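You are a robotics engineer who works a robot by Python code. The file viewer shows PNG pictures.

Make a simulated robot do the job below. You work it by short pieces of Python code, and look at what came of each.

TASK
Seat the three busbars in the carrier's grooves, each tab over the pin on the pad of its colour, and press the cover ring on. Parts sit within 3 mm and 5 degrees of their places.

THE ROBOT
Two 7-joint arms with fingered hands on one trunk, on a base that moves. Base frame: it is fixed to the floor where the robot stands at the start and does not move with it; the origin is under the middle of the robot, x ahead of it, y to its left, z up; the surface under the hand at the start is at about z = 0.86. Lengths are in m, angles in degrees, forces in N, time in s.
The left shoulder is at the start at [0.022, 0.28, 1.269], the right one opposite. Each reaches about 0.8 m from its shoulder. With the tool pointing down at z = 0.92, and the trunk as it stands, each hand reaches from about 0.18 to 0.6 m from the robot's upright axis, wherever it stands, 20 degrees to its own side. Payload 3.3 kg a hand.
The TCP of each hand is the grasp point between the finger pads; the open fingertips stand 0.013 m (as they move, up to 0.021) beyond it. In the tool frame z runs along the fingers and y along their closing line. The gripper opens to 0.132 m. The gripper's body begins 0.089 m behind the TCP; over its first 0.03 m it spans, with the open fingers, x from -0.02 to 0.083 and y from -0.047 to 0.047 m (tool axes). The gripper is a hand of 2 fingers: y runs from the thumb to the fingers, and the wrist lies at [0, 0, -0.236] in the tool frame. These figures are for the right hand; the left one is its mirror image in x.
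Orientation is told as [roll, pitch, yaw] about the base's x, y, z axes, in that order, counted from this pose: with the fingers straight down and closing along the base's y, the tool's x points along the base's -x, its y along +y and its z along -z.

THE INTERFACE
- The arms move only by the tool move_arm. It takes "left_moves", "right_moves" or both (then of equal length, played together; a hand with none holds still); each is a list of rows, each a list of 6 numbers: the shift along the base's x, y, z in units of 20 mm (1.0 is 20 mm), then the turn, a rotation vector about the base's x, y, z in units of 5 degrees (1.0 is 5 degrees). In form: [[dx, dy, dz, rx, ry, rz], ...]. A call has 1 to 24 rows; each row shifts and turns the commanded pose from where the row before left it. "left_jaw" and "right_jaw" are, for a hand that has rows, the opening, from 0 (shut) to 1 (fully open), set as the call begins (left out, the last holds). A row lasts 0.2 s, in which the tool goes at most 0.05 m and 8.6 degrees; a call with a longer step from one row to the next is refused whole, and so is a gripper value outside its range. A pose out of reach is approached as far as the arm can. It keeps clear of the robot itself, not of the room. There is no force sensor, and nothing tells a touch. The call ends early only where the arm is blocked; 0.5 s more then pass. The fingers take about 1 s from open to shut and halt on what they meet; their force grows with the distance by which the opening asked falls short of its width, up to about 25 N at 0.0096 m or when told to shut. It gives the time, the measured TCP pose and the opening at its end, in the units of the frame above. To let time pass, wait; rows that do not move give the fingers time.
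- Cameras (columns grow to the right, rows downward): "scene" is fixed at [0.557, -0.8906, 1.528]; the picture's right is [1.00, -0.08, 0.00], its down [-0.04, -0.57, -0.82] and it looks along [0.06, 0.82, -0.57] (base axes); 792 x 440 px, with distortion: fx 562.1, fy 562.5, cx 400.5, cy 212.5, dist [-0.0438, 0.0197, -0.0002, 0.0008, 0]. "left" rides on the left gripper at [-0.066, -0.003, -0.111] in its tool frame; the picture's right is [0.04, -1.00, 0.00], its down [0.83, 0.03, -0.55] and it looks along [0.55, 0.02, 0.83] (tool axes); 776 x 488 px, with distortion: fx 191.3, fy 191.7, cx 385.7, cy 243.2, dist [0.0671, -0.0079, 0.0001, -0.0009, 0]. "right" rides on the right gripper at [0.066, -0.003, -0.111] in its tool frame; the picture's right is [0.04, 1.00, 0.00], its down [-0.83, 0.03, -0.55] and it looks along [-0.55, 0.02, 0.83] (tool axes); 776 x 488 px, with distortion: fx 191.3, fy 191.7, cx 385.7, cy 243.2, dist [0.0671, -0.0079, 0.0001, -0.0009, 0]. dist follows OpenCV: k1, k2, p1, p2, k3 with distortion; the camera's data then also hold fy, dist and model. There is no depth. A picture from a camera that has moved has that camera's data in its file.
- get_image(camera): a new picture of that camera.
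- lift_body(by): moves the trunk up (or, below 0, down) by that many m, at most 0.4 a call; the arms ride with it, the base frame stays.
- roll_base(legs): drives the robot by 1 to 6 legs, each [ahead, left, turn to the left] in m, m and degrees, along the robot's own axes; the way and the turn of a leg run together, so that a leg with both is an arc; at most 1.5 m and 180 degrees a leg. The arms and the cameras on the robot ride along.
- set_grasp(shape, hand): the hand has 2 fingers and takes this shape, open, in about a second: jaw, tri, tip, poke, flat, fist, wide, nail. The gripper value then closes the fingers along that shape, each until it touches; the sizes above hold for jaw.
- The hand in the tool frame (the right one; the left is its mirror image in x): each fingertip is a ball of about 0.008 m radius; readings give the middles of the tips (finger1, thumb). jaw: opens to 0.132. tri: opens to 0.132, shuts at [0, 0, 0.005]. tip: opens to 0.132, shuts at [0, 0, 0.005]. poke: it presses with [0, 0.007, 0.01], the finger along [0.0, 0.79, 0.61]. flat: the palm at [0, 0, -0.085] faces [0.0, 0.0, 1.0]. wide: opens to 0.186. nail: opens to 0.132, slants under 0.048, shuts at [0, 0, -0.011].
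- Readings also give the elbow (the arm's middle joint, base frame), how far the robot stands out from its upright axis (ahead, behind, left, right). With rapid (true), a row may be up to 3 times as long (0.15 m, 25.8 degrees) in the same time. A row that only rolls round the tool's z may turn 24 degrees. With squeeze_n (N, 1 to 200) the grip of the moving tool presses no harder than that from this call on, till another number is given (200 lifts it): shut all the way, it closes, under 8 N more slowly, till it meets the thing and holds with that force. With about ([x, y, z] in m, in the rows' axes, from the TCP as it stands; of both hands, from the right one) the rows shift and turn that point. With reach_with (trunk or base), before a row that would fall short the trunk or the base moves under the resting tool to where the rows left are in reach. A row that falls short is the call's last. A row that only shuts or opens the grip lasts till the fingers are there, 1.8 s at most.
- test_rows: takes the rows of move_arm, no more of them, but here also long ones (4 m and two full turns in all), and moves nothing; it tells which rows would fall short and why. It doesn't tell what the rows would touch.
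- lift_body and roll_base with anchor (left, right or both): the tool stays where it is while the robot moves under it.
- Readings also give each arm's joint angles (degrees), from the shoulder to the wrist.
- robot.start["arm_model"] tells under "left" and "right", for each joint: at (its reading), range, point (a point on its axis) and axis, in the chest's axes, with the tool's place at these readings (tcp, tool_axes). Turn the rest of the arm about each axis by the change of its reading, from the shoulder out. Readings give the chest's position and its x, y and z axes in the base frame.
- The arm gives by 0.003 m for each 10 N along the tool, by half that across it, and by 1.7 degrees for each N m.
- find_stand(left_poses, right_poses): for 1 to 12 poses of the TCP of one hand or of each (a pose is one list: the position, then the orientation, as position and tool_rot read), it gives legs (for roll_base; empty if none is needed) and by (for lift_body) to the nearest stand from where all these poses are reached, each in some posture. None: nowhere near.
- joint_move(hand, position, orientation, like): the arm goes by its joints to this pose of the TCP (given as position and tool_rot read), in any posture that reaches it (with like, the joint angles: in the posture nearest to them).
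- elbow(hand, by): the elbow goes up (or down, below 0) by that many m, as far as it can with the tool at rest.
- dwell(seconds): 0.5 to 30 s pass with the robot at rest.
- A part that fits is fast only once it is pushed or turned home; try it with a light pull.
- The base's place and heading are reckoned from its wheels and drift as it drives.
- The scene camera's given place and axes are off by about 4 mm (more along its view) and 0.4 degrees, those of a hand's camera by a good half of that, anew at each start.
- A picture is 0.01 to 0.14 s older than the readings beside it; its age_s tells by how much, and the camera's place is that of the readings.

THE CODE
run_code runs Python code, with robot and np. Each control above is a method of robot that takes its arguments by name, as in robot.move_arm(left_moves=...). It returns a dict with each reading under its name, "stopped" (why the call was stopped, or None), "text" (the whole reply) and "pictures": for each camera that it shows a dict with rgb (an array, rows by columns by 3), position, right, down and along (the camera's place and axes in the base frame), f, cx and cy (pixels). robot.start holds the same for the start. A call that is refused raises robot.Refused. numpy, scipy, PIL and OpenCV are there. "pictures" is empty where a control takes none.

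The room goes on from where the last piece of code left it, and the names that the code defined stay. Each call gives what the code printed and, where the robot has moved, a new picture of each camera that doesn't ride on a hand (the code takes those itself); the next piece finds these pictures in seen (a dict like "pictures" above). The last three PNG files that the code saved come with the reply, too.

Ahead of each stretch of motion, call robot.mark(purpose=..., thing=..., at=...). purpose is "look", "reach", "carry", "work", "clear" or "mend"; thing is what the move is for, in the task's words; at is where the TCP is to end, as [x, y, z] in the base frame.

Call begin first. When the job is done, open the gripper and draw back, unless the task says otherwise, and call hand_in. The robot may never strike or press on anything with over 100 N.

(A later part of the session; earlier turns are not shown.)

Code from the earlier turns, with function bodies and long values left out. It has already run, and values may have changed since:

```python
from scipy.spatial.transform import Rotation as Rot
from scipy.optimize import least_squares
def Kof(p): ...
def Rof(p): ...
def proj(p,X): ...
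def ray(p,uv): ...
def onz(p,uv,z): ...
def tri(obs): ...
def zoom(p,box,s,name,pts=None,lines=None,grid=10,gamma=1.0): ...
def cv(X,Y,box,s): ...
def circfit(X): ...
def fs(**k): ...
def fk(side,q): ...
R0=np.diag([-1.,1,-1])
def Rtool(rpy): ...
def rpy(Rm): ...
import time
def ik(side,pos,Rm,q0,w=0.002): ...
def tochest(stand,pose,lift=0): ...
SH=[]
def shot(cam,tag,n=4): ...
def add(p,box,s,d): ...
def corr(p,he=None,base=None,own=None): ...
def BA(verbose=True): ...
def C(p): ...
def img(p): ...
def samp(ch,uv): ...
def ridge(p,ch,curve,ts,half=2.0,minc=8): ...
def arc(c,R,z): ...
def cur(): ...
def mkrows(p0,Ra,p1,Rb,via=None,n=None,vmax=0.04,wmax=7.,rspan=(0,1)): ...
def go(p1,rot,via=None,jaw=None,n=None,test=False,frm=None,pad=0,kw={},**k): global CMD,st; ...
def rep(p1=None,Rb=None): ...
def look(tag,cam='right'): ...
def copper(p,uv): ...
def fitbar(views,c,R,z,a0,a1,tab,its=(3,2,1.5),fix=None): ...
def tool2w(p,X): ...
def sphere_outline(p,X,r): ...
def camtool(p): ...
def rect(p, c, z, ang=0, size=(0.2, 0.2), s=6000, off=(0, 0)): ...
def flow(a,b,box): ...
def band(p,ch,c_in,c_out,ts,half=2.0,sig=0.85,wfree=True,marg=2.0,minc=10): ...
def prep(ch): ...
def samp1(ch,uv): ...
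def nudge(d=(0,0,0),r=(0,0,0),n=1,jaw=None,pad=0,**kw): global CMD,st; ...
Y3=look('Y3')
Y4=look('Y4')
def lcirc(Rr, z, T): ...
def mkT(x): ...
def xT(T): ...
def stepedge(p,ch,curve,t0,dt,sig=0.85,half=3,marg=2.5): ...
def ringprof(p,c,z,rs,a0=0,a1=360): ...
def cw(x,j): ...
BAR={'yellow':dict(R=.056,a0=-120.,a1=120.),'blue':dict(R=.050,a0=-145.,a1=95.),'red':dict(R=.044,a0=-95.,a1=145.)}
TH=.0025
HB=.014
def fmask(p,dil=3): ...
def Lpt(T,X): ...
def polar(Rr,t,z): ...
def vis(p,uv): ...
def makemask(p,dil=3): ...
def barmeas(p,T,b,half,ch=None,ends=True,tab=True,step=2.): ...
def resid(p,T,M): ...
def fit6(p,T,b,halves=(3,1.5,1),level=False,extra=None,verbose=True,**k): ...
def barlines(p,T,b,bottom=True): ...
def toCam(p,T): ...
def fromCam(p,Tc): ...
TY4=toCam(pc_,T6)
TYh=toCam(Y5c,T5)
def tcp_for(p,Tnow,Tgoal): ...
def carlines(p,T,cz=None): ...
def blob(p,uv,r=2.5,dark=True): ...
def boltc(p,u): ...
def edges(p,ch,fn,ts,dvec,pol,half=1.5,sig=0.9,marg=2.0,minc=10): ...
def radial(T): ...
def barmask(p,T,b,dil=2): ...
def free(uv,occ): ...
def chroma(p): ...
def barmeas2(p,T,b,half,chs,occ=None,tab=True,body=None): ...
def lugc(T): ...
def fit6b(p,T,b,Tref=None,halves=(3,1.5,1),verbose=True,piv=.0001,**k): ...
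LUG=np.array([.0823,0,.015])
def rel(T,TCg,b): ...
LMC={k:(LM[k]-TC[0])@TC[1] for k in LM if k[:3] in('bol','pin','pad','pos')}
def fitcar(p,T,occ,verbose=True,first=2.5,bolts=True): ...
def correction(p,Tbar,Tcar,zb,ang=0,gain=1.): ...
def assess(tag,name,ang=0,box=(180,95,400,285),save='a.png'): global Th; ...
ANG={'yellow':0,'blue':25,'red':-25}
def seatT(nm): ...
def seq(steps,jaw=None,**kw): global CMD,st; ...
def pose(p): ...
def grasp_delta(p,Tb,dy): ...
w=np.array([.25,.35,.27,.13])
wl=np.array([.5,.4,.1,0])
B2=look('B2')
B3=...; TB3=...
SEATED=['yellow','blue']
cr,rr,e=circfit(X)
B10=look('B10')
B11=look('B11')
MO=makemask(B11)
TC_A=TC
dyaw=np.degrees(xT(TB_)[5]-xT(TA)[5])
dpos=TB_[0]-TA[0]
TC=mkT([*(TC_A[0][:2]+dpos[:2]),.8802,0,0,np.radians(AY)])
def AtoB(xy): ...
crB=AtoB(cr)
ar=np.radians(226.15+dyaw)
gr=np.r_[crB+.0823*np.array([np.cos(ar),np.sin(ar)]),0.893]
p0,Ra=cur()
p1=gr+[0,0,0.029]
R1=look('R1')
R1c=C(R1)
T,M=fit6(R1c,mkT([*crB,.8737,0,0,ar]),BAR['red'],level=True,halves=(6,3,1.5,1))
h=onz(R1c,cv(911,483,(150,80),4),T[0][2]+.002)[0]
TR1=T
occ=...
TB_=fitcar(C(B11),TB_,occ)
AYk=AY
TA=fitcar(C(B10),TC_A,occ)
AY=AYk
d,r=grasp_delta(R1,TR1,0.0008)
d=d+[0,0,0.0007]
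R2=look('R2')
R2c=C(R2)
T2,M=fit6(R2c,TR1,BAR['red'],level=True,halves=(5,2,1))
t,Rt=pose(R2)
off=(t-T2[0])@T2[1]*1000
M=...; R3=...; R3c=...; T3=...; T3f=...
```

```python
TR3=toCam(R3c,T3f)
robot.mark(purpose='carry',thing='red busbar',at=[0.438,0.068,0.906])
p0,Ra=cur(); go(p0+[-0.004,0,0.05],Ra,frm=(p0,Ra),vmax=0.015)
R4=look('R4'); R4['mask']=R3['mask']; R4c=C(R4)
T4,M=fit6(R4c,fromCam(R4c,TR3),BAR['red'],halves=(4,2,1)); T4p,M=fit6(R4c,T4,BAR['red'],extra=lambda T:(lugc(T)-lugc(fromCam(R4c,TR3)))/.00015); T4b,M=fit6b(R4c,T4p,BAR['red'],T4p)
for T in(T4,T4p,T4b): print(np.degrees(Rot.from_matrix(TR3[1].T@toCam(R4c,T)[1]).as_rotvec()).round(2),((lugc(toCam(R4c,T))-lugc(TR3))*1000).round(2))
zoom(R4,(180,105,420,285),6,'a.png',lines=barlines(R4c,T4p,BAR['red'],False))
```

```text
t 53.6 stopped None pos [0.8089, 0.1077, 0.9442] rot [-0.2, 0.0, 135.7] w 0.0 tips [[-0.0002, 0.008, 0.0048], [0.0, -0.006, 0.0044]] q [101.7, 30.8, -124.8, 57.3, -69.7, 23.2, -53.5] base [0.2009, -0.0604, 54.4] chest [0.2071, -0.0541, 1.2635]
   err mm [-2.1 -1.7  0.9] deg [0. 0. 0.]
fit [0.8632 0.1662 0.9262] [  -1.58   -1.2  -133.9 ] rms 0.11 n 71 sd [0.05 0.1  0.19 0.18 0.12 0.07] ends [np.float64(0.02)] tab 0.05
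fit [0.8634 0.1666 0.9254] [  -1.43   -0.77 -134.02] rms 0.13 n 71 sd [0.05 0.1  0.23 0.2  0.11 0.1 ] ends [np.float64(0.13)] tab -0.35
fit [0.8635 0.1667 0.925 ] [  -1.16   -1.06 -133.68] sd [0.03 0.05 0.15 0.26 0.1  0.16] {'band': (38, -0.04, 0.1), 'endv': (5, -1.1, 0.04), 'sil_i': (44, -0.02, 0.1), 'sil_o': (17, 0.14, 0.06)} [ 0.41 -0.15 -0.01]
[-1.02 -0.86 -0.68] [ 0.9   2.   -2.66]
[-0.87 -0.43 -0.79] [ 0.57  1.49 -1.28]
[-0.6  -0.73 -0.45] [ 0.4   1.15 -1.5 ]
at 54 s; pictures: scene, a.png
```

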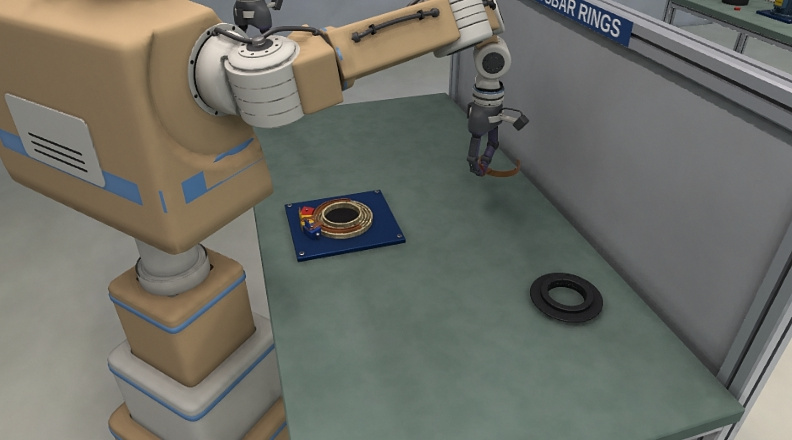

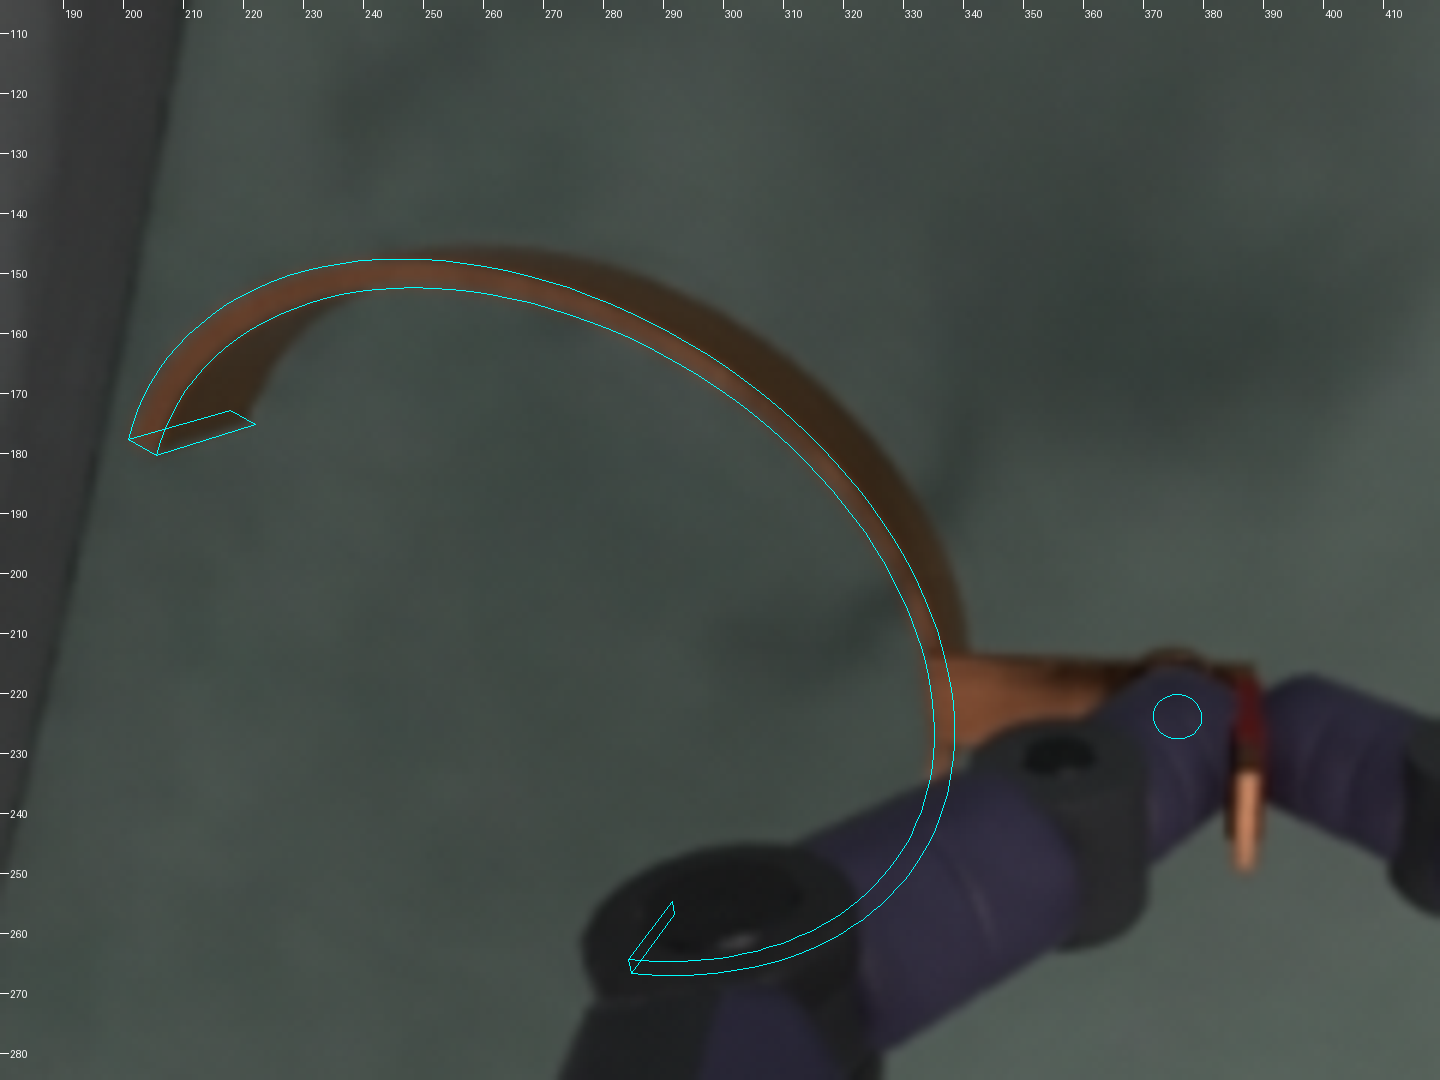

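```python
def barmeas3(p,T,b,half,chs,occ=None,bottom=False):
    M=[m for m in barmeas2(p,T,b,half,chs,occ) if m[4] not in('endv','end')]
    chR,chC=chs; Rr=b['R']; cl=(p['position']-T[0])@T[1]; occ=p['mask'] if occ is None else occ
    for a,sg in((b['a0'],-1),(b['a1'],1)):
        t=np.radians(a); u0=proj(p,lcirc(Rr,0,T)(np.array([t])))
        if not free(u0,occ)[0]: continue
        tv=np.array([-np.sin(t),np.cos(t),0])*sg; dv=lambda s:np.tile(T[1]@tv,(len(s),1))
        if (cl-polar(Rr,t,0)[0])@tv<0:   # end face hidden: its top edge is the outline
            fn=lambda s:Lpt(T,np.c_[s*np.cos(t),s*np.sin(t),0*s]); E=edges(p,chC,fn,np.array([Rr-.0003,Rr,Rr+.0003]),dv,-1,half+1,sig=1.2,minc=8)
            for q in E: M.append((polar(q[0],t,0)[0],q[1:3],q[3:5],.8,'end'))
            if cl[0]*np.cos(t)+cl[1]*np.sin(t)-Rr<-.045:
                rr=Rr-TH/2; fn=lambda s:Lpt(T,np.c_[0*s+rr*np.cos(t),0*s+rr*np.sin(t),s]); E=edges(p,chC,fn,np.arange(-.007,-.002,.001),dv,-1,half+1,sig=1.2,minc=8)
                for q in E: M.append((polar(rr,t,q[0])[0],q[1:3],q[3:5],.5,'endv'))
    return M
def fit3(p,T,b,Tref,halves=(3,1.5,1),verbose=True,slip=.0001,**k):
    chs=(prep(img(p)[...,0]),chroma(p)); pv=lugc(Tref)
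    def mk(x):
        Rm=Tref[1]@Rot.from_rotvec(x[:3]).as_matrix(); return (pv+Tref[1]@x[3:]-Rm@LUG,Rm)
    x=np.r_[Rot.from_matrix(Tref[1].T@T[1]).as_rotvec(),0,0,0]
    for h in halves:
        M=barmeas3(p,mk(x),b,h,chs,**k)
        def f(x):
            r=resid(p,mk(x),M)/.15; r=np.sign(r)*np.sqrt(2*2.25*(np.sqrt(1+r*r/2.25)-1))
            return np.r_[r*.5,x[3:]/slip]
        s=least_squares(f,x,x_scale=[.01]*3+[.001]*3); x=s.x
    r=resid(p,mk(x),M)/np.array([m[3] for m in M]); cov=np.linalg.pinv(s.jac.T@s.jac); kinds=np.array([m[4] for m in M])
    if verbose: print('fit3 rot',np.degrees(x[:3]).round(2),'slip',(x[3:]*1000).round(2),'sd',(np.sqrt(np.diag(cov))[:3]*57.3).round(2),{str(k):(int((kinds==k).sum()),float(r[kinds==k].mean().round(2)),float(r[kinds==k].std().round(2))) for k in np.unique(kinds)})
    return mk(x),M
for nm,pp,ref,b in[('R3',R3c,TR3,'red'),('R4',R4c,TR3,'red')]:
    T,M=fit3(pp,fromCam(pp,ref),BAR[b],fromCam(pp,ref))
T3x,_=fit3(R3c,T3,BAR['red'],T3)
print(flow(R3,R4,(378,228,396,254)),flow(R3,R4,(195,165,225,186)),flow(R3,R4,(328,205,362,226)))
for nm,pp in(('Y4',Y4),('B3',B3),('R3',R3)):
    Tc_={'Y4':TY4,'B3':TB3,'R3':TR3}[nm]; pc=C(pp); Tw=fromCam(pc,Tc_); t,Rt=pose(pp)
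    print(nm,((t-Tw[0])@Tw[1]*1000).round(2),(Rot.from_matrix(Tw[1].T@Rt@R0.T).as_euler('xyz',degrees=True)).round(2),pp['tips'].mean(0))
zoom(R4,(180,105,420,285),6,'a.png',lines=barlines(R4c,T,BAR['red'],True),pts=[m[1] for m in M])
```

```text
fit3 rot [ 0.32 -0.18  0.05] slip [-0.08 -0.03  0.02] sd [0.49 0.17 0.11] {'band': (58, -0.05, 0.05), 'end': (3, -0.02, 0.03), 'endv': (5, 0.67, 0.04), 'sil_i': (44, 0.27, 0.15), 'sil_o': (17, 0.11, 0.05)}
fit3 rot [ 0.23 -0.39 -0.15] slip [-0.04 -0.03  0.01] sd [0.54 0.18 0.11] {'band': (38, -0.02, 0.08), 'end': (3, 0.0, 0.01), 'endv': (5, 0.7, 0.05), 'sil_i': (44, 0.03, 0.1), 'sil_o': (17, 0.18, 0.09)}
fit3 rot [-0.06 -0.09  0.01] slip [-0.11  0.    0.03] sd [0.51 0.18 0.11] {'band': (59, -0.06, 0.06), 'end': (3, -0.18, 0.05), 'endv': (5, 0.36, 0.05), 'sil_i': (45, 0.27, 0.17), 'sil_o': (17, 0.16, 0.09)}
Traceback (most recent call last):
  File "code52", line 33, in <module>
    print(flow(R3,R4,(378,228,396,254)),flow(R3,R4,(195,165,225,186)),flow(R3,R4,(328,205,362,226)))
                                        ~~~~^^^^^^^^^^^^^^^^^^^^^^^^^
  File "code18", line 7, in flow
    M=np.eye(2,3,dtype=np.float32); cc,M=cv2.findTransformECC(A,B,M,cv2.MOTION_TRANSLATION,(3,100,1e-6),None,1); return M[:,2].round(2)
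                                         ~~~~~~~~~~~~~~~~~~~~^^^^^^^^^^^^^^^^^^^^^^^^^^^^^^^^^^^^^^^^^^^^^^^^^^
cv2.error: OpenCV(4.12.0) /io/opencv/modules/video/src/ecc.cpp:574: error: (-7:Iterations do not converge) NaN encountered. in function 'findTransformECC'
at 54 s; pictures: none, as the robot has not moved
```

```python
T4,M=fit3(R4c,fromCam(R4c,TR3),BAR['red'],fromCam(R4c,TR3))
Thr=TR3; Th=toCam(R4c,T4); MASK=R3['mask']
AY=191.9; TC=mkT([.5179,.0500,.8805,0,0,np.radians(AY)])
def fitcar(p,T,occ,verbose=True,halves=(4,2.5,1.2)):
    x=xT(T); chR=prep(img(p)[...,0]); ts=np.radians(np.arange(0,360,3.))
    for it,half in enumerate(halves):
        T=mkT(x); M=[]; cl=(p['position']-T[0])@T[1]
        for r0,z0,pol,side in [(.03945,.0093,-1,0),(.03605,.0093,1,1),(.0608,0,-1,-1),(.05405,0,-1,-1)]:
            if half>3 and r0==.05405: continue
            fn=lcirc(r0,z0,T); face=cl[0]*np.cos(ts)+cl[1]*np.sin(ts)-r0
            ok=free(proj(p,fn(ts)),occ)
            if side: ok&=face*side>0.0
            if r0 in(.05405,.03945): ok&=face>-.11
            if ok.sum()==0: continue
            for q in edges(p,chR,fn,ts[ok],radial(T),pol,half,minc=40): M.append((polar(r0,q[0],z0)[0],q[1:3],q[3:5],1.,'r%.0f'%(r0*1000)))
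        for k in LMC:
            if k.startswith('bolt'):
                u=proj(p,Lpt(T,LMC[k]))
                if 14<u[0,0]<762 and 14<u[0,1]<474 and free(u,occ)[0]:
                    b=boltc(p,u[0])
                    if b is not None and np.linalg.norm(b-u[0])<half+2:
                        for n in([1.,0],[0,1.]): M.append((LMC[k],b,np.array(n),1.5,k))
        f=lambda x: np.r_[resid(p,mkT(x),M)/.2,x[3:5]/np.radians(.1 if it==0 else .4),((x[5]-np.radians(AY)+np.pi)%(2*np.pi)-np.pi)/np.radians(1.)]
        s=least_squares(f,x,x_scale=[.001]*3+[.01]*3,loss='soft_l1',f_scale=1.5); x=s.x
    r=resid(p,mkT(x),M)/np.array([m[3] for m in M]); kinds=np.array([m[4] for m in M])
    if verbose: print('car',x[:3].round(4),np.degrees(x[3:]).round(2),{str(k):(int((kinds==k).sum()),float(r[kinds==k].mean().round(2)),float(r[kinds==k].std().round(2))) for k in np.unique(kinds)})
    return mkT(x)
def assess(tag,name,ang=0,box=(175,110,405,290),save='a.png',p=None):
    global Th,TC
    p=p or look(tag); p['mask']=MASK; pc=C(p); b=BAR[name]
    Tb,M=fit3(pc,fromCam(pc,Th),b,fromCam(pc,Thr),halves=(2,1.2,1))
    occ=barmask(pc,Tb,b,3)|p['mask']
    for nm in SEATED: occ|=barmask(pc,seatT(nm),BAR[nm],3)
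    Tc=fitcar(pc,TC,occ)
    Tca=(Tc[0],Tc[1]@Rot.from_euler('z',ang,degrees=True).as_matrix())
    rel(Tb,Tca,b); Th=toCam(pc,Tb)
    tt=np.linspace(0,6.29,120)
    zoom(p,box,6,save,lines=barlines(pc,Tb,b,False)[:2]+[proj(pc,lcirc(.03605,.0093,Tc)(tt)),proj(pc,lcirc(.0608,0,Tc)(tt))])
    return p,Tb,Tc
Tg=mkT([*TC[0][:2],.8805+.015+HB,0,0,np.radians(AY-25)])
p1,R1_=tcp_for(R4,T4,Tg); print(p1,rpy(R1_))
p0,Ra=pose(R4); p0=(p0+cur()[0])/2
via=[[0.74,0.102,0.955],[0.52,0.080,0.955],[p1[0]+0.012,p1[1]+0.002,0.946],p1+[0,0,0.007]]
go(p1,R1_,via=via,frm=(p0,Ra),test=True,vmax=0.035,rspan=(0,0.9))
go(p1,R1_,via=via,frm=(p0,Ra),vmax=0.035,rspan=(0,0.9))
time.sleep(0.6)
p,Tb,Tc=assess('R5','red',-25)
```

```text
fit3 rot [ 0.23 -0.39 -0.15] slip [-0.04 -0.03  0.01] sd [0.54 0.18 0.11] {'band': (38, -0.02, 0.08), 'end': (3, 0.0, 0.01), 'endv': (5, 0.7, 0.05), 'sil_i': (44, 0.03, 0.1), 'sil_o': (17, 0.18, 0.09)}
[0.43862556 0.06697685 0.92744204] [-0.88637493  0.25475321 75.95117704]
16 every row is in reach
right fingertips at the last pose, as now bent (base frame): [[0.431, 0.07, 0.922], [0.445, 0.066, 0.923]]
t 57.8 stopped None pos [0.4407, 0.0655, 0.9264] rot [-1.0, 0.2, 76.1] w 0.0 tips [[-0.0002, 0.008, 0.0048], [0.0, -0.006, 0.0044]] q [98.9, 6.2, -110.1, 127.9, -70.8, -4.8, 97.6] base [0.2009, -0.0604, 54.4] chest [0.204, -0.0543, 1.2719]
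   err mm [ 2.1 -1.5 -1. ] deg [ 0.03 -0.12  0.15]
fit3 rot [-0.95 -0.38 -0.34] slip [-0.03 -0.04  0.01] sd [0.52 0.17 0.11] {'band': (55, -0.03, 0.1), 'end': (3, 0.05, 0.06), 'endv': (5, 0.67, 0.04), 'sil_i': (44, 0.19, 0.11), 'sil_o': (16, -0.05, 0.22)}
car [0.5151 0.0508 0.8842] [ 9.0000e-02 -5.4000e-01 -1.6866e+02] {'bolt_fr': (2, -0.0, 0.01), 'r36': (6, 0.17, 0.13), 'r39': (16, -0.13, 0.46), 'r54': (1, -0.49, 0.0), 'r61': (32, 0.0, 0.12)}
 centre mm [-3.75  0.86 25.74] rot [-1.46  0.67  0.53] 
  bottom radial err [-0.03 -2.01 -3.47 -3.94 -3.27 -1.67  0.35  2.25  3.54] 
  bottom z [12.9 12.5 12.  11.3 10.8 10.5 10.6 10.9 11.5]  hole [-3.76  1.53 24.88]
at 58 s; pictures: scene, a.png
```

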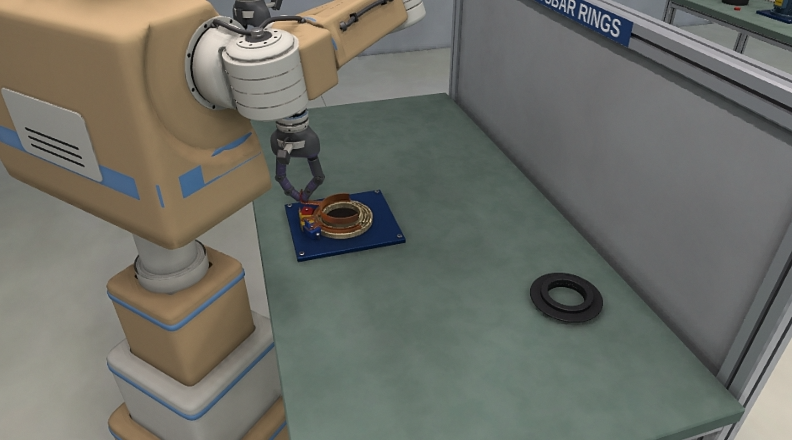

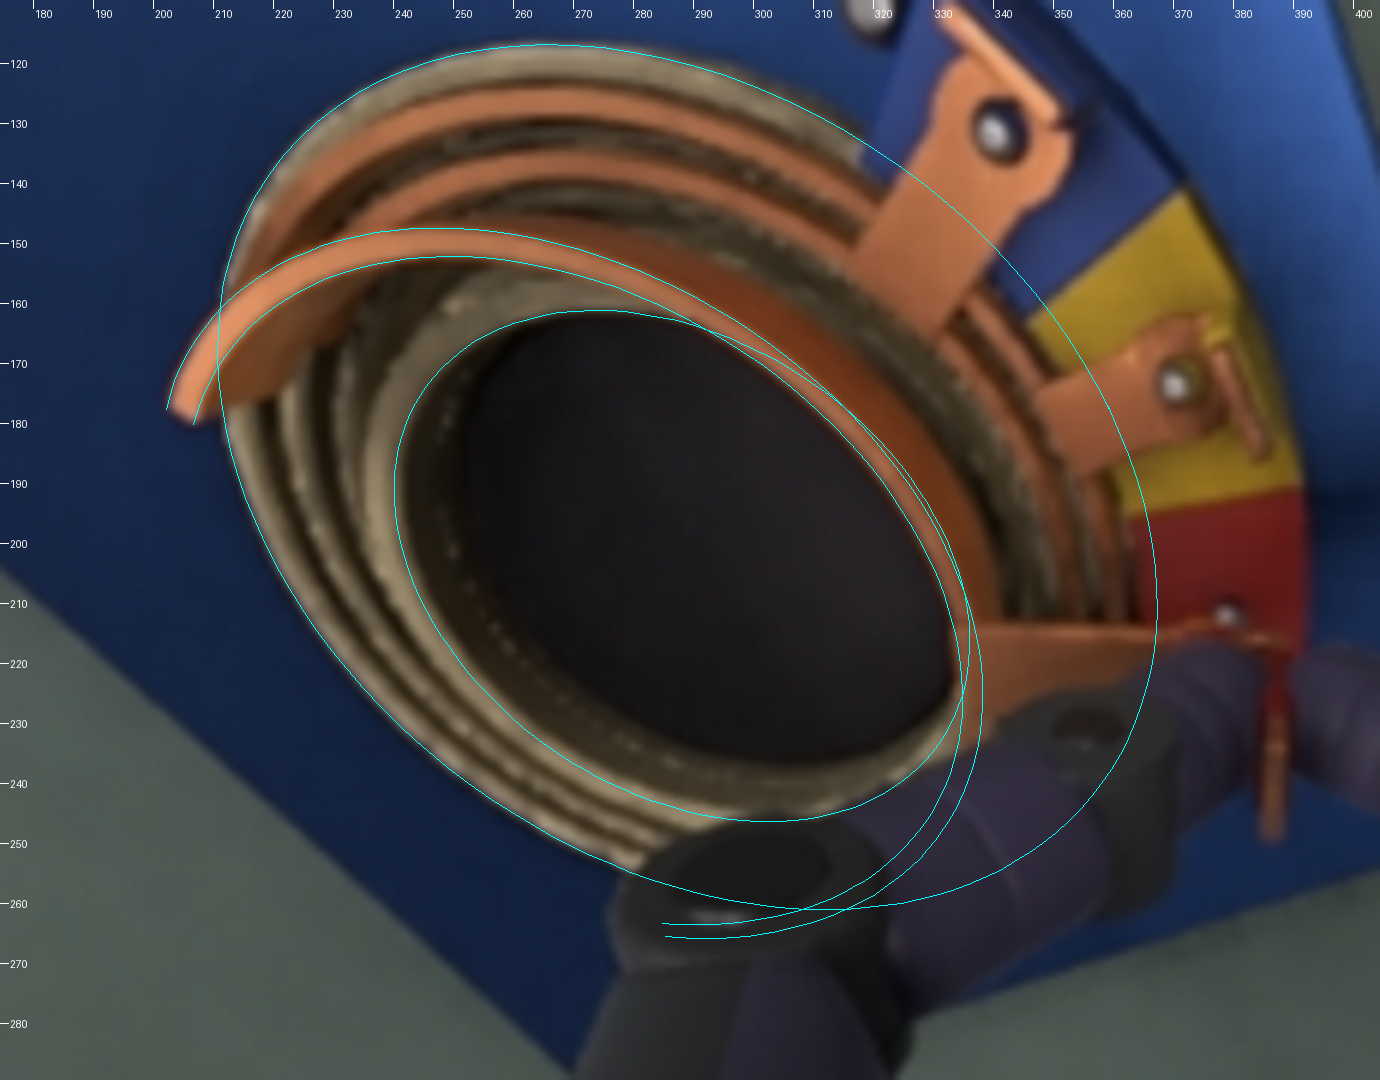

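```python
byTag={q['tag']:q for q in SH if q['cam']=='right'}
def cYB(q): I=img(q); return prep(I[...,1]-0*I[...,2])
ZP=.0073; ZPL=-.0102
def extrafeat(pc,T,occ,half,F):
    I=img(pc); G=prep(I[...,1]); Rc=prep(I[...,0]); BG=prep(I[...,2]-I[...,1]); out=[]
    def line(name,fn,ts,dv,ch,pol,minc,sig=.9):
        ts=ts[free(proj(pc,Lpt(T,fn(ts))),occ)]
        if len(ts)==0: return
        E=edges(pc,ch,lambda t:Lpt(T,fn(t)),ts,lambda t:dv(t)@T[1].T,pol,half,minc=minc,sig=sig)
        for q in E: out.append((fn(q[:1])[0],q[1:3],q[3:5],1.,name))
    for name,pol in(('yb',-1),('yr',1)):
        a=np.radians(F[name]); line(name,lambda r:np.c_[r*np.cos(a),r*np.sin(a),0*r+ZP],np.arange(.064,.081,.0015),lambda r:np.tile([-np.sin(a),np.cos(a),0],(len(r),1)),G,pol,25)
    line('pado',lambda t:polar(F['pado'],t,ZP),np.radians(np.r_[-11.5:-7.5:1,8:12:1]),lambda t:polar(1,t,0),Rc,-1,30)
    cl=(pc['position']-T[0])@T[1]
    for name,ax,sg in(('px+',0,1),('px-',0,-1),('py+',1,1),('py-',1,-1)):
        v=F[name]
        if cl[ax]*sg>abs(v)-.01: continue
        e=np.eye(3); ext=.08 if ax==0 else .09
        line(name,lambda s:e[ax]*v+s[:,None]*e[1-ax]+e[2]*ZPL,np.arange(-ext,ext,.008),lambda s:np.tile(e[ax]*sg,(len(s),1)),BG,-1,12,1.2)
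    return out
F={'yb':12.5,'yr':-12.5,'pado':.0845,'px+':.1045,'px-':-.1045,'py+':.0945,'py-':-.0945}
print({k:(v*1000).round(2).tolist() for k,v in LMC.items()})
acc={}
AYk=AY; AY=192.0
for tg,seat,bar in[('Y7',[],'yellow'),('Y9',[],'yellow'),('Y11',[],'yellow'),('Y12',[],'yellow'),('B6',['yellow'],'blue'),('B9',['yellow'],'blue'),('B10',['yellow'],'blue')]:
    q=byTag[tg]; pc=C(q); occ=(Y4['mask']|B3['mask']) if tg not in('Y12','B9','B10') else Y3['mask'].copy()
    Tk=TC_A
    for nm in seat+[bar]: occ=occ|barmask(pc,(Tk[0]+[0,0,.0073],Tk[1]@Rot.from_euler('z',ANG[nm],degrees=True).as_matrix()),BAR[nm],3)
    if tg in('Y7','Y9'): occ=occ|barmask(pc,fromCam(pc,TYh),BAR['yellow'],3)
    if tg=='B6': occ=occ|barmask(pc,fromCam(pc,TB3),BAR['blue'],5)
    Tk=fitcar(pc,TC_A,occ,halves=(2.5,1.2))
    for m in extrafeat(pc,Tk,occ,3,F):
        d_=ray(pc,m[1])[0]@Tk[1]; o=(pc['position']-Tk[0])@Tk[1]; X=o+d_*(m[0][2]-o[2])/d_[2]
        val={'yb':np.degrees(np.arctan2(X[1],X[0])),'yr':np.degrees(np.arctan2(X[1],X[0])),'pado':np.hypot(*X[:2])*1000}.get(m[4],X[0 if m[4][1]=='x' else 1]*1000)
        acc.setdefault(m[4],{}).setdefault(tg,[]).append(val)
AY=AYk
for k,v in acc.items(): print(k,{t:(round(float(np.median(a)),2),round(float(np.std(a)),2),len(a)) for t,a in v.items()})
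zoom(p,(0,0,776,488),2,'a.png',grid=50,pts=proj(C(p),Lpt(Tc,np.array(list(LMC.values())))))
```

```text
{'bolt_nl': [95.4, -85.51, -8.05], 'bolt_nr': [95.1, 85.28, -8.1], 'bolt_fr': [-95.26, 84.63, -8.13], 'pin_r': [66.25, -30.96, 10.38], 'pin_y': [73.12, -0.1, 10.29], 'pin_b': [66.19, 31.09, 10.39], 'post_b': [57.65, 46.8, 1.12], 'pad_ry': [82.44, -18.58, 7.31], 'pad_yb': [82.21, 18.78, 7.3], 'pad_bo': [68.94, 48.13, 7.22], 'bolt_fl': [-95.09, -85.35, -8.06], 'pad_ro': [69.38, -48.89, 7.24], 'post_r': [58.1, -46.37, 0.86]}
car [0.5164 0.0544 0.8801] [-2.4000e-01  3.0000e-02 -1.6799e+02] {'bolt_fl': (2, -0.11, 0.02), 'bolt_fr': (2, 0.53, 0.31), 'bolt_nl': (2, -0.0, 0.06), 'bolt_nr': (2, 0.07, 0.0), 'r36': (46, 0.04, 0.22), 'r39': (62, 0.03, 0.25), 'r54': (13, -0.06, 0.18), 'r61': (36, -0.0, 0.25)}
car [0.5165 0.0539 0.8789] [-2.500e-01  7.000e-02 -1.681e+02] {'bolt_fl': (2, -0.11, 0.02), 'bolt_fr': (2, 0.57, 0.32), 'bolt_nl': (2, 0.05, 0.11), 'bolt_nr': (2, 0.11, 0.03), 'r36': (47, 0.04, 0.21), 'r39': (62, 0.05, 0.19), 'r54': (12, -0.01, 0.18), 'r61': (40, -0.04, 0.26)}
car [0.5154 0.0546 0.8801] [-3.5000e-01 -5.0000e-02 -1.6806e+02] {'bolt_fl': (2, 0.01, 0.11), 'bolt_fr': (2, 0.8, 0.61), 'bolt_nl': (2, 0.08, 0.18), 'bolt_nr': (2, 0.34, 0.1), 'r36': (45, 0.02, 0.23), 'r39': (61, 0.05, 0.21), 'r54': (13, -0.08, 0.2), 'r61': (39, 0.0, 0.27)}
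car [0.5151 0.0545 0.8802] [-3.9000e-01 -6.0000e-02 -1.6806e+02] {'bolt_fl': (2, 0.05, 0.1), 'bolt_fr': (2, 0.96, 0.8), 'bolt_nl': (2, 0.21, 0.31), 'bolt_nr': (2, 0.53, 0.25), 'r36': (38, -0.02, 0.2), 'r39': (57, 0.01, 0.33), 'r54': (13, -0.07, 0.19), 'r61': (38, 0.03, 0.26)}
car [0.5145 0.0537 0.8799] [  -0.36   -0.22 -168.16] {'bolt_fl': (2, -0.01, 0.04), 'bolt_nl': (2, 0.04, 0.09), 'bolt_nr': (2, 0.07, 0.02), 'r36': (46, 0.02, 0.21), 'r39': (63, -0.03, 0.39), 'r54': (15, -0.05, 0.14), 'r61': (36, -0.04, 0.21)}
car [0.5159 0.0544 0.8813] [  -0.17   -0.24 -168.  ] {'bolt_fl': (2, -0.1, 0.11), 'bolt_nl': (2, 0.19, 0.19), 'bolt_nr': (2, -0.09, 0.05), 'r36': (38, -0.05, 0.22), 'r39': (54, 0.1, 0.24), 'r54': (20, -0.17, 0.18), 'r61': (39, -0.02, 0.15)}
car [0.5165 0.0553 0.8812] [  -0.32   -0.42 -168.02] {'bolt_fr': (2, -0.6, 0.18), 'bolt_nl': (2, 0.15, 0.37), 'bolt_nr': (2, -0.05, 0.05), 'r36': (48, 0.09, 0.12), 'r39': (50, -0.08, 0.09), 'r54': (7, -0.08, 0.09), 'r61': (8, -0.15, 0.07)}
yb {'Y7': (12.75, 0.06, 12), 'Y9': (12.72, 0.05, 12), 'Y11': (12.72, 0.07, 12), 'Y12': (12.74, 0.05, 12), 'B9': (13.15, 0.07, 10)}
pado {'Y7': (84.27, 0.08, 4), 'Y9': (84.22, 0.03, 4), 'Y11': (84.3, 0.03, 4), 'Y12': (85.07, 1.2, 8), 'B6': (83.99, 0.12, 3), 'B9': (83.31, 1.52, 4)}
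px+ {'Y7': (104.45, 0.19, 15), 'Y9': (104.35, 0.18, 16), 'Y11': (104.14, 0.2, 15), 'Y12': (104.0, 0.21, 17), 'B6': (103.85, 0.2, 15), 'B9': (103.83, 0.22, 16), 'B10': (102.43, 0.27, 10)}
px- {'Y7': (-102.81, 0.19, 20), 'Y9': (-102.75, 0.17, 20), 'Y11': (-103.0, 0.2, 20), 'Y12': (-103.08, 0.22, 20), 'B6': (-103.46, 0.29, 18), 'B9': (-102.98, 0.1, 16), 'B10': (-103.96, 0.09, 16)}
py+ {'Y7': (94.43, 0.2, 23), 'Y9': (94.34, 0.18, 23), 'Y11': (94.36, 0.17, 22), 'Y12': (94.37, 0.19, 23), 'B10': (94.61, 0.1, 23)}
py- {'Y7': (-93.19, 0.1, 14), 'Y9': (-93.23, 0.16, 14), 'Y11': (-93.23, 0.15, 15), 'Y12': (-93.06, 0.12, 15), 'B6': (-92.9, 0.13, 12), 'B9': (-92.45, 0.28, 15), 'B10': (-91.88, 0.34, 19)}
yr {'Y12': (-12.28, 0.04, 8), 'B9': (-12.0, 0.04, 12)}
at 58 s; pictures: a.png
```

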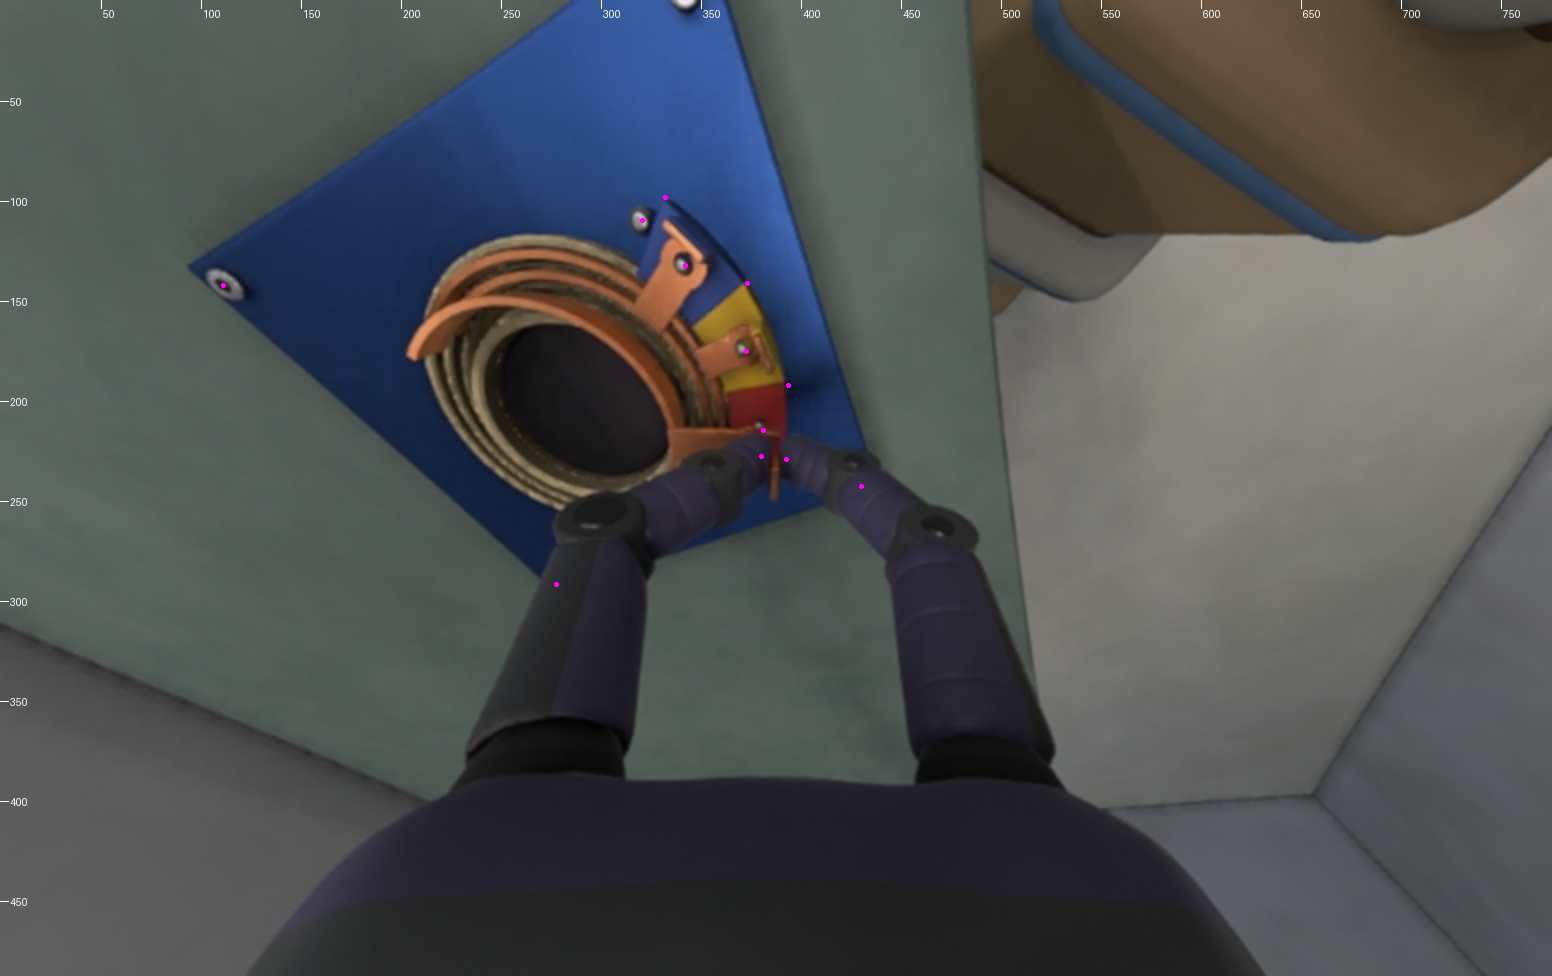

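```python
AYk=AY; AY=192.0; DATA=[]
for tg,seat,bar in[('Y7',[],'yellow'),('Y9',[],'yellow'),('Y11',[],'yellow'),('Y12',[],'yellow'),('B6',['yellow'],'blue'),('B9',['yellow'],'blue'),('B10',['yellow'],'blue')]:
    q=byTag[tg]; pc=C(q); occ=(Y4['mask']|B3['mask']) if tg not in('Y12','B9','B10') else Y3['mask'].copy()
    Tk=TC_A
    for nm in seat+[bar]: occ=occ|barmask(pc,(Tk[0]+[0,0,.0073],Tk[1]@Rot.from_euler('z',ANG[nm],degrees=True).as_matrix()),BAR[nm],3)
    if tg in('Y7','Y9'): occ=occ|barmask(pc,fromCam(pc,TYh),BAR['yellow'],3)
    if tg=='B6': occ=occ|barmask(pc,fromCam(pc,TB3),BAR['blue'],5)
    Tk=fitcar(pc,TC_A,occ,halves=(2.5,1.2),verbose=False)
    for m in extrafeat(pc,Tk,occ,3,F):
        if m[4][:2] in('px','py'): DATA.append((m[4],(pc['position']-Tk[0])@Tk[1],ray(pc,m[1])[0]@Tk[1]))
AY=AYk
keys=['px+','px-','py+','py-']
def f(x): return np.array([(o+d_*(x[4]-o[2])/d_[2])[0 if k[1]=='x' else 1]-x[keys.index(k)] for k,o,d_ in DATA])*1000
s=least_squares(f,[.104,-.104,.094,-.094,-.011],x_scale=.001,loss='soft_l1',f_scale=.2); print(s.x*1000,s.fun.std())
F.update(dict(zip(keys,s.x[:4]))); ZPL=s.x[4]; F.update(yb=12.74,yr=-12.25,pado=.08425)
def fitcar2(p,T,occ,verbose=True,halves=(3,2,1.2),pins=('pin_b','pin_y')):
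    x=xT(T); chR=prep(img(p)[...,0]); ts=np.radians(np.arange(0,360,3.))
    for it,half in enumerate(halves):
        T=mkT(x); M=[]; cl=(p['position']-T[0])@T[1]
        for r0,z0,pol,side in [(.03945,.0093,-1,0),(.03605,.0093,1,1),(.0608,0,-1,-1),(.05405,0,-1,-1)]:
            fn=lcirc(r0,z0,T); face=cl[0]*np.cos(ts)+cl[1]*np.sin(ts)-r0
            ok=free(proj(p,fn(ts)),occ)
            if side: ok&=face*side>0.0
            if r0 in(.05405,.03945): ok&=face>-.11
            if ok.sum()==0: continue
            for q in edges(p,chR,fn,ts[ok],radial(T),pol,min(half,2),minc=40): M.append((polar(r0,q[0],z0)[0],q[1:3],q[3:5],1.,'r%.0f'%(r0*1000)))
        for m in extrafeat(p,T,occ,half+1,F): M.append(m[:3]+(.6 if m[4][:2] in('px','py') else 1.,m[4]))
        for k in LMC:
            u=proj(p,Lpt(T,LMC[k]))
            if not(14<u[0,0]<762 and 14<u[0,1]<474): continue
            b=None
            if k.startswith('bolt') and free(u,occ)[0]: b=boltc(p,u[0])
            if k in pins:
                q=dict(f32=np.repeat(img(p)[...,2:3],3,2)); b=blob(q,u[0],3.5,False)
            if b is not None and np.linalg.norm(b-u[0])<half+2:
                for n in([1.,0],[0,1.]): M.append((LMC[k],b,np.array(n),1.5 if k[0]=='b' else .6,k))
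        f=lambda x: np.r_[resid(p,mkT(x),M)/.2,x[3:5]/np.radians(.5)]
        s=least_squares(f,x,x_scale=[.001]*3+[.01]*3,loss='soft_l1',f_scale=1.5); x=s.x
    r=resid(p,mkT(x),M)/np.array([m[3] for m in M]); kinds=np.array([m[4] for m in M])
    if verbose: print('car',x[:3].round(4),np.degrees(x[3:]).round(2),{str(k):(int((kinds==k).sum()),float(r[kinds==k].mean().round(2)),float(r[kinds==k].std().round(2))) for k in np.unique(kinds)})
    return mkT(x)
fitcar1=fitcar; fitcar=fitcar2
TC=(Tc[0].copy(),Tc[1].copy())
p,Tb,Tc=assess('R5','red',-25,p=p); TC=Tc
p,Tb,Tc=assess('R5','red',-25,p=p)
```

```text
[ 104.30916392 -104.1658257    94.61023762  -94.10048639  -11.23443708] 0.3780173581361368
fit3 rot [-0.96 -0.38 -0.34] slip [-0.03 -0.04  0.01] sd [0.52 0.17 0.11] {'band': (55, -0.03, 0.1), 'end': (3, 0.06, 0.06), 'endv': (5, 0.68, 0.04), 'sil_i': (44, 0.19, 0.11), 'sil_o': (16, -0.05, 0.22)}
car [0.5165 0.0507 0.8821] [ 3.0000e-02 -1.0000e-02 -1.6847e+02] {'bolt_fr': (2, 0.65, 0.19), 'pado': (7, 0.18, 0.23), 'pin_b': (2, 0.34, 0.05), 'pin_y': (2, 0.63, 0.17), 'px-': (19, 0.23, 0.11), 'py+': (19, 0.04, 0.1), 'py-': (10, -0.01, 0.06), 'r36': (6, 0.53, 0.14), 'r39': (16, 0.05, 0.44), 'r54': (1, -0.38, 0.0), 'r61': (33, -0.16, 0.19), 'yb': (10, 0.14, 0.04), 'yr': (12, -0.21, 0.08)}
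 centre mm [-2.53  1.06 27.78] rot [-1.18  0.21  0.34] 
  bottom radial err [-0.49 -1.76 -2.56 -2.63 -1.96 -0.76  0.63  1.84  2.57] 
  bottom z [14.7 14.5 14.2 13.7 13.2 12.9 12.9 13.  13.4]  hole [-2.53  1.49 27.5 ]
fit3 rot [-0.96 -0.38 -0.34] slip [-0.03 -0.04  0.01] sd [0.52 0.17 0.11] {'band': (55, -0.03, 0.1), 'end': (3, 0.06, 0.06), 'endv': (5, 0.68, 0.04), 'sil_i': (44, 0.19, 0.11), 'sil_o': (16, -0.05, 0.22)}
car [0.5165 0.0507 0.8821] [ 3.0000e-02 -1.0000e-02 -1.6847e+02] {'bolt_fr': (2, 0.64, 0.19), 'pado': (8, 0.16, 0.22), 'pin_b': (2, 0.35, 0.05), 'pin_y': (2, 0.63, 0.17), 'px-': (19, 0.23, 0.11), 'py+': (19, 0.04, 0.11), 'py-': (10, -0.01, 0.06), 'r36': (6, 0.53, 0.14), 'r39': (16, 0.04, 0.44), 'r54': (1, -0.37, 0.0), 'r61': (33, -0.16, 0.19), 'yb': (11, 0.14, 0.03), 'yr': (12, -0.21, 0.07)}
 centre mm [-2.53  1.07 27.78] rot [-1.18  0.21  0.34] 
  bottom radial err [-0.49 -1.76 -2.56 -2.63 -1.96 -0.76  0.63  1.84  2.57] 
  bottom z [14.7 14.5 14.2 13.7 13.2 12.9 12.9 13.  13.4]  hole [-2.53  1.5  27.51]
at 58 s; pictures: a.png
```

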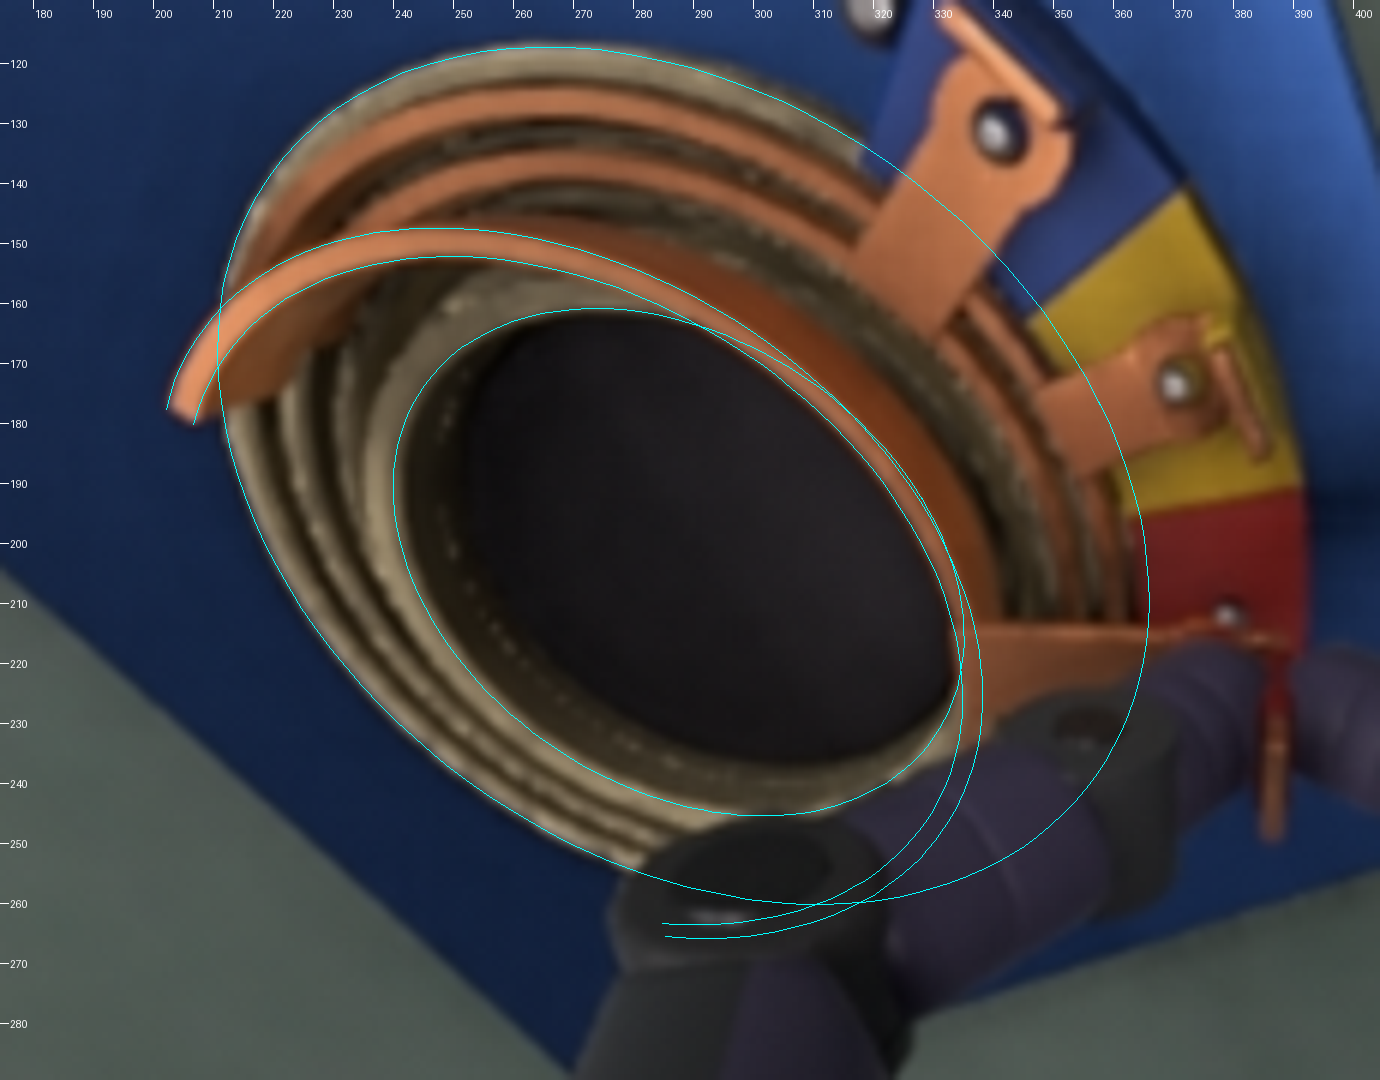

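```python
d,r=correction(p,Tb,Tc,0.0025,-25); print(d*1000,r)
seq([(d[0]*a,d[1]*a,d[2]*b,*(r*a)) for a,b in zip((.7,.3,0,0),(.1,.25,.35,.3))])
time.sleep(0.3)
p,Tb,Tc=assess('R6','red',-25)
```

```text
[ -1.95907559   2.43336993 -10.94518297] [-1.10231042  0.47931109 -0.34046031]
t 59.0 stopped None pos [0.4368, 0.0694, 0.9152] rot [-1.1, 1.6, 75.6] w 0.0 tips [[-0.0002, 0.008, 0.0048], [0.0, -0.006, 0.0044]] q [97.0, 5.1, -111.0, 124.1, -70.4, -4.3, 95.4] base [0.2009, -0.0604, 54.4] chest [0.2039, -0.0542, 1.2719]
fit3 rot [-0.69 -0.66 -0.23] slip [-0.09 -0.04  0.03] sd [0.59 0.19 0.12] {'band': (37, -0.1, 0.09), 'end': (3, 0.11, 0.02), 'endv': (5, 0.66, 0.13), 'sil_i': (44, 0.3, 0.16), 'sil_o': (18, 0.15, 0.15)}
car [0.5174 0.05   0.8813] [-1.3000e-01 -4.0000e-02 -1.6868e+02] {'bolt_fr': (2, 0.72, 0.14), 'pado': (8, 0.13, 0.22), 'pin_b': (2, 0.38, 0.03), 'pin_y': (2, 0.67, 0.04), 'px-': (20, 0.13, 0.05), 'py+': (18, 0.05, 0.21), 'py-': (13, -0.0, 0.06), 'r36': (40, 0.11, 0.26), 'r39': (7, -0.18, 0.34), 'r61': (42, -0.08, 0.21), 'yb': (11, 0.24, 0.03), 'yr': (11, -0.25, 0.08)}
 centre mm [ 1.7  -1.39 16.45] rot [0.61 0.04 0.02] 
  bottom radial err [ 1.12  1.85  2.1   1.81  1.04  0.   -1.06 -1.83 -2.1 ] 
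  bottom z [2.  2.  2.2 2.4 2.6 2.8 2.9 2.9 2.7]  hole [ 1.7  -1.36 16.4 ]
at 59 s; pictures: scene, a.png
```

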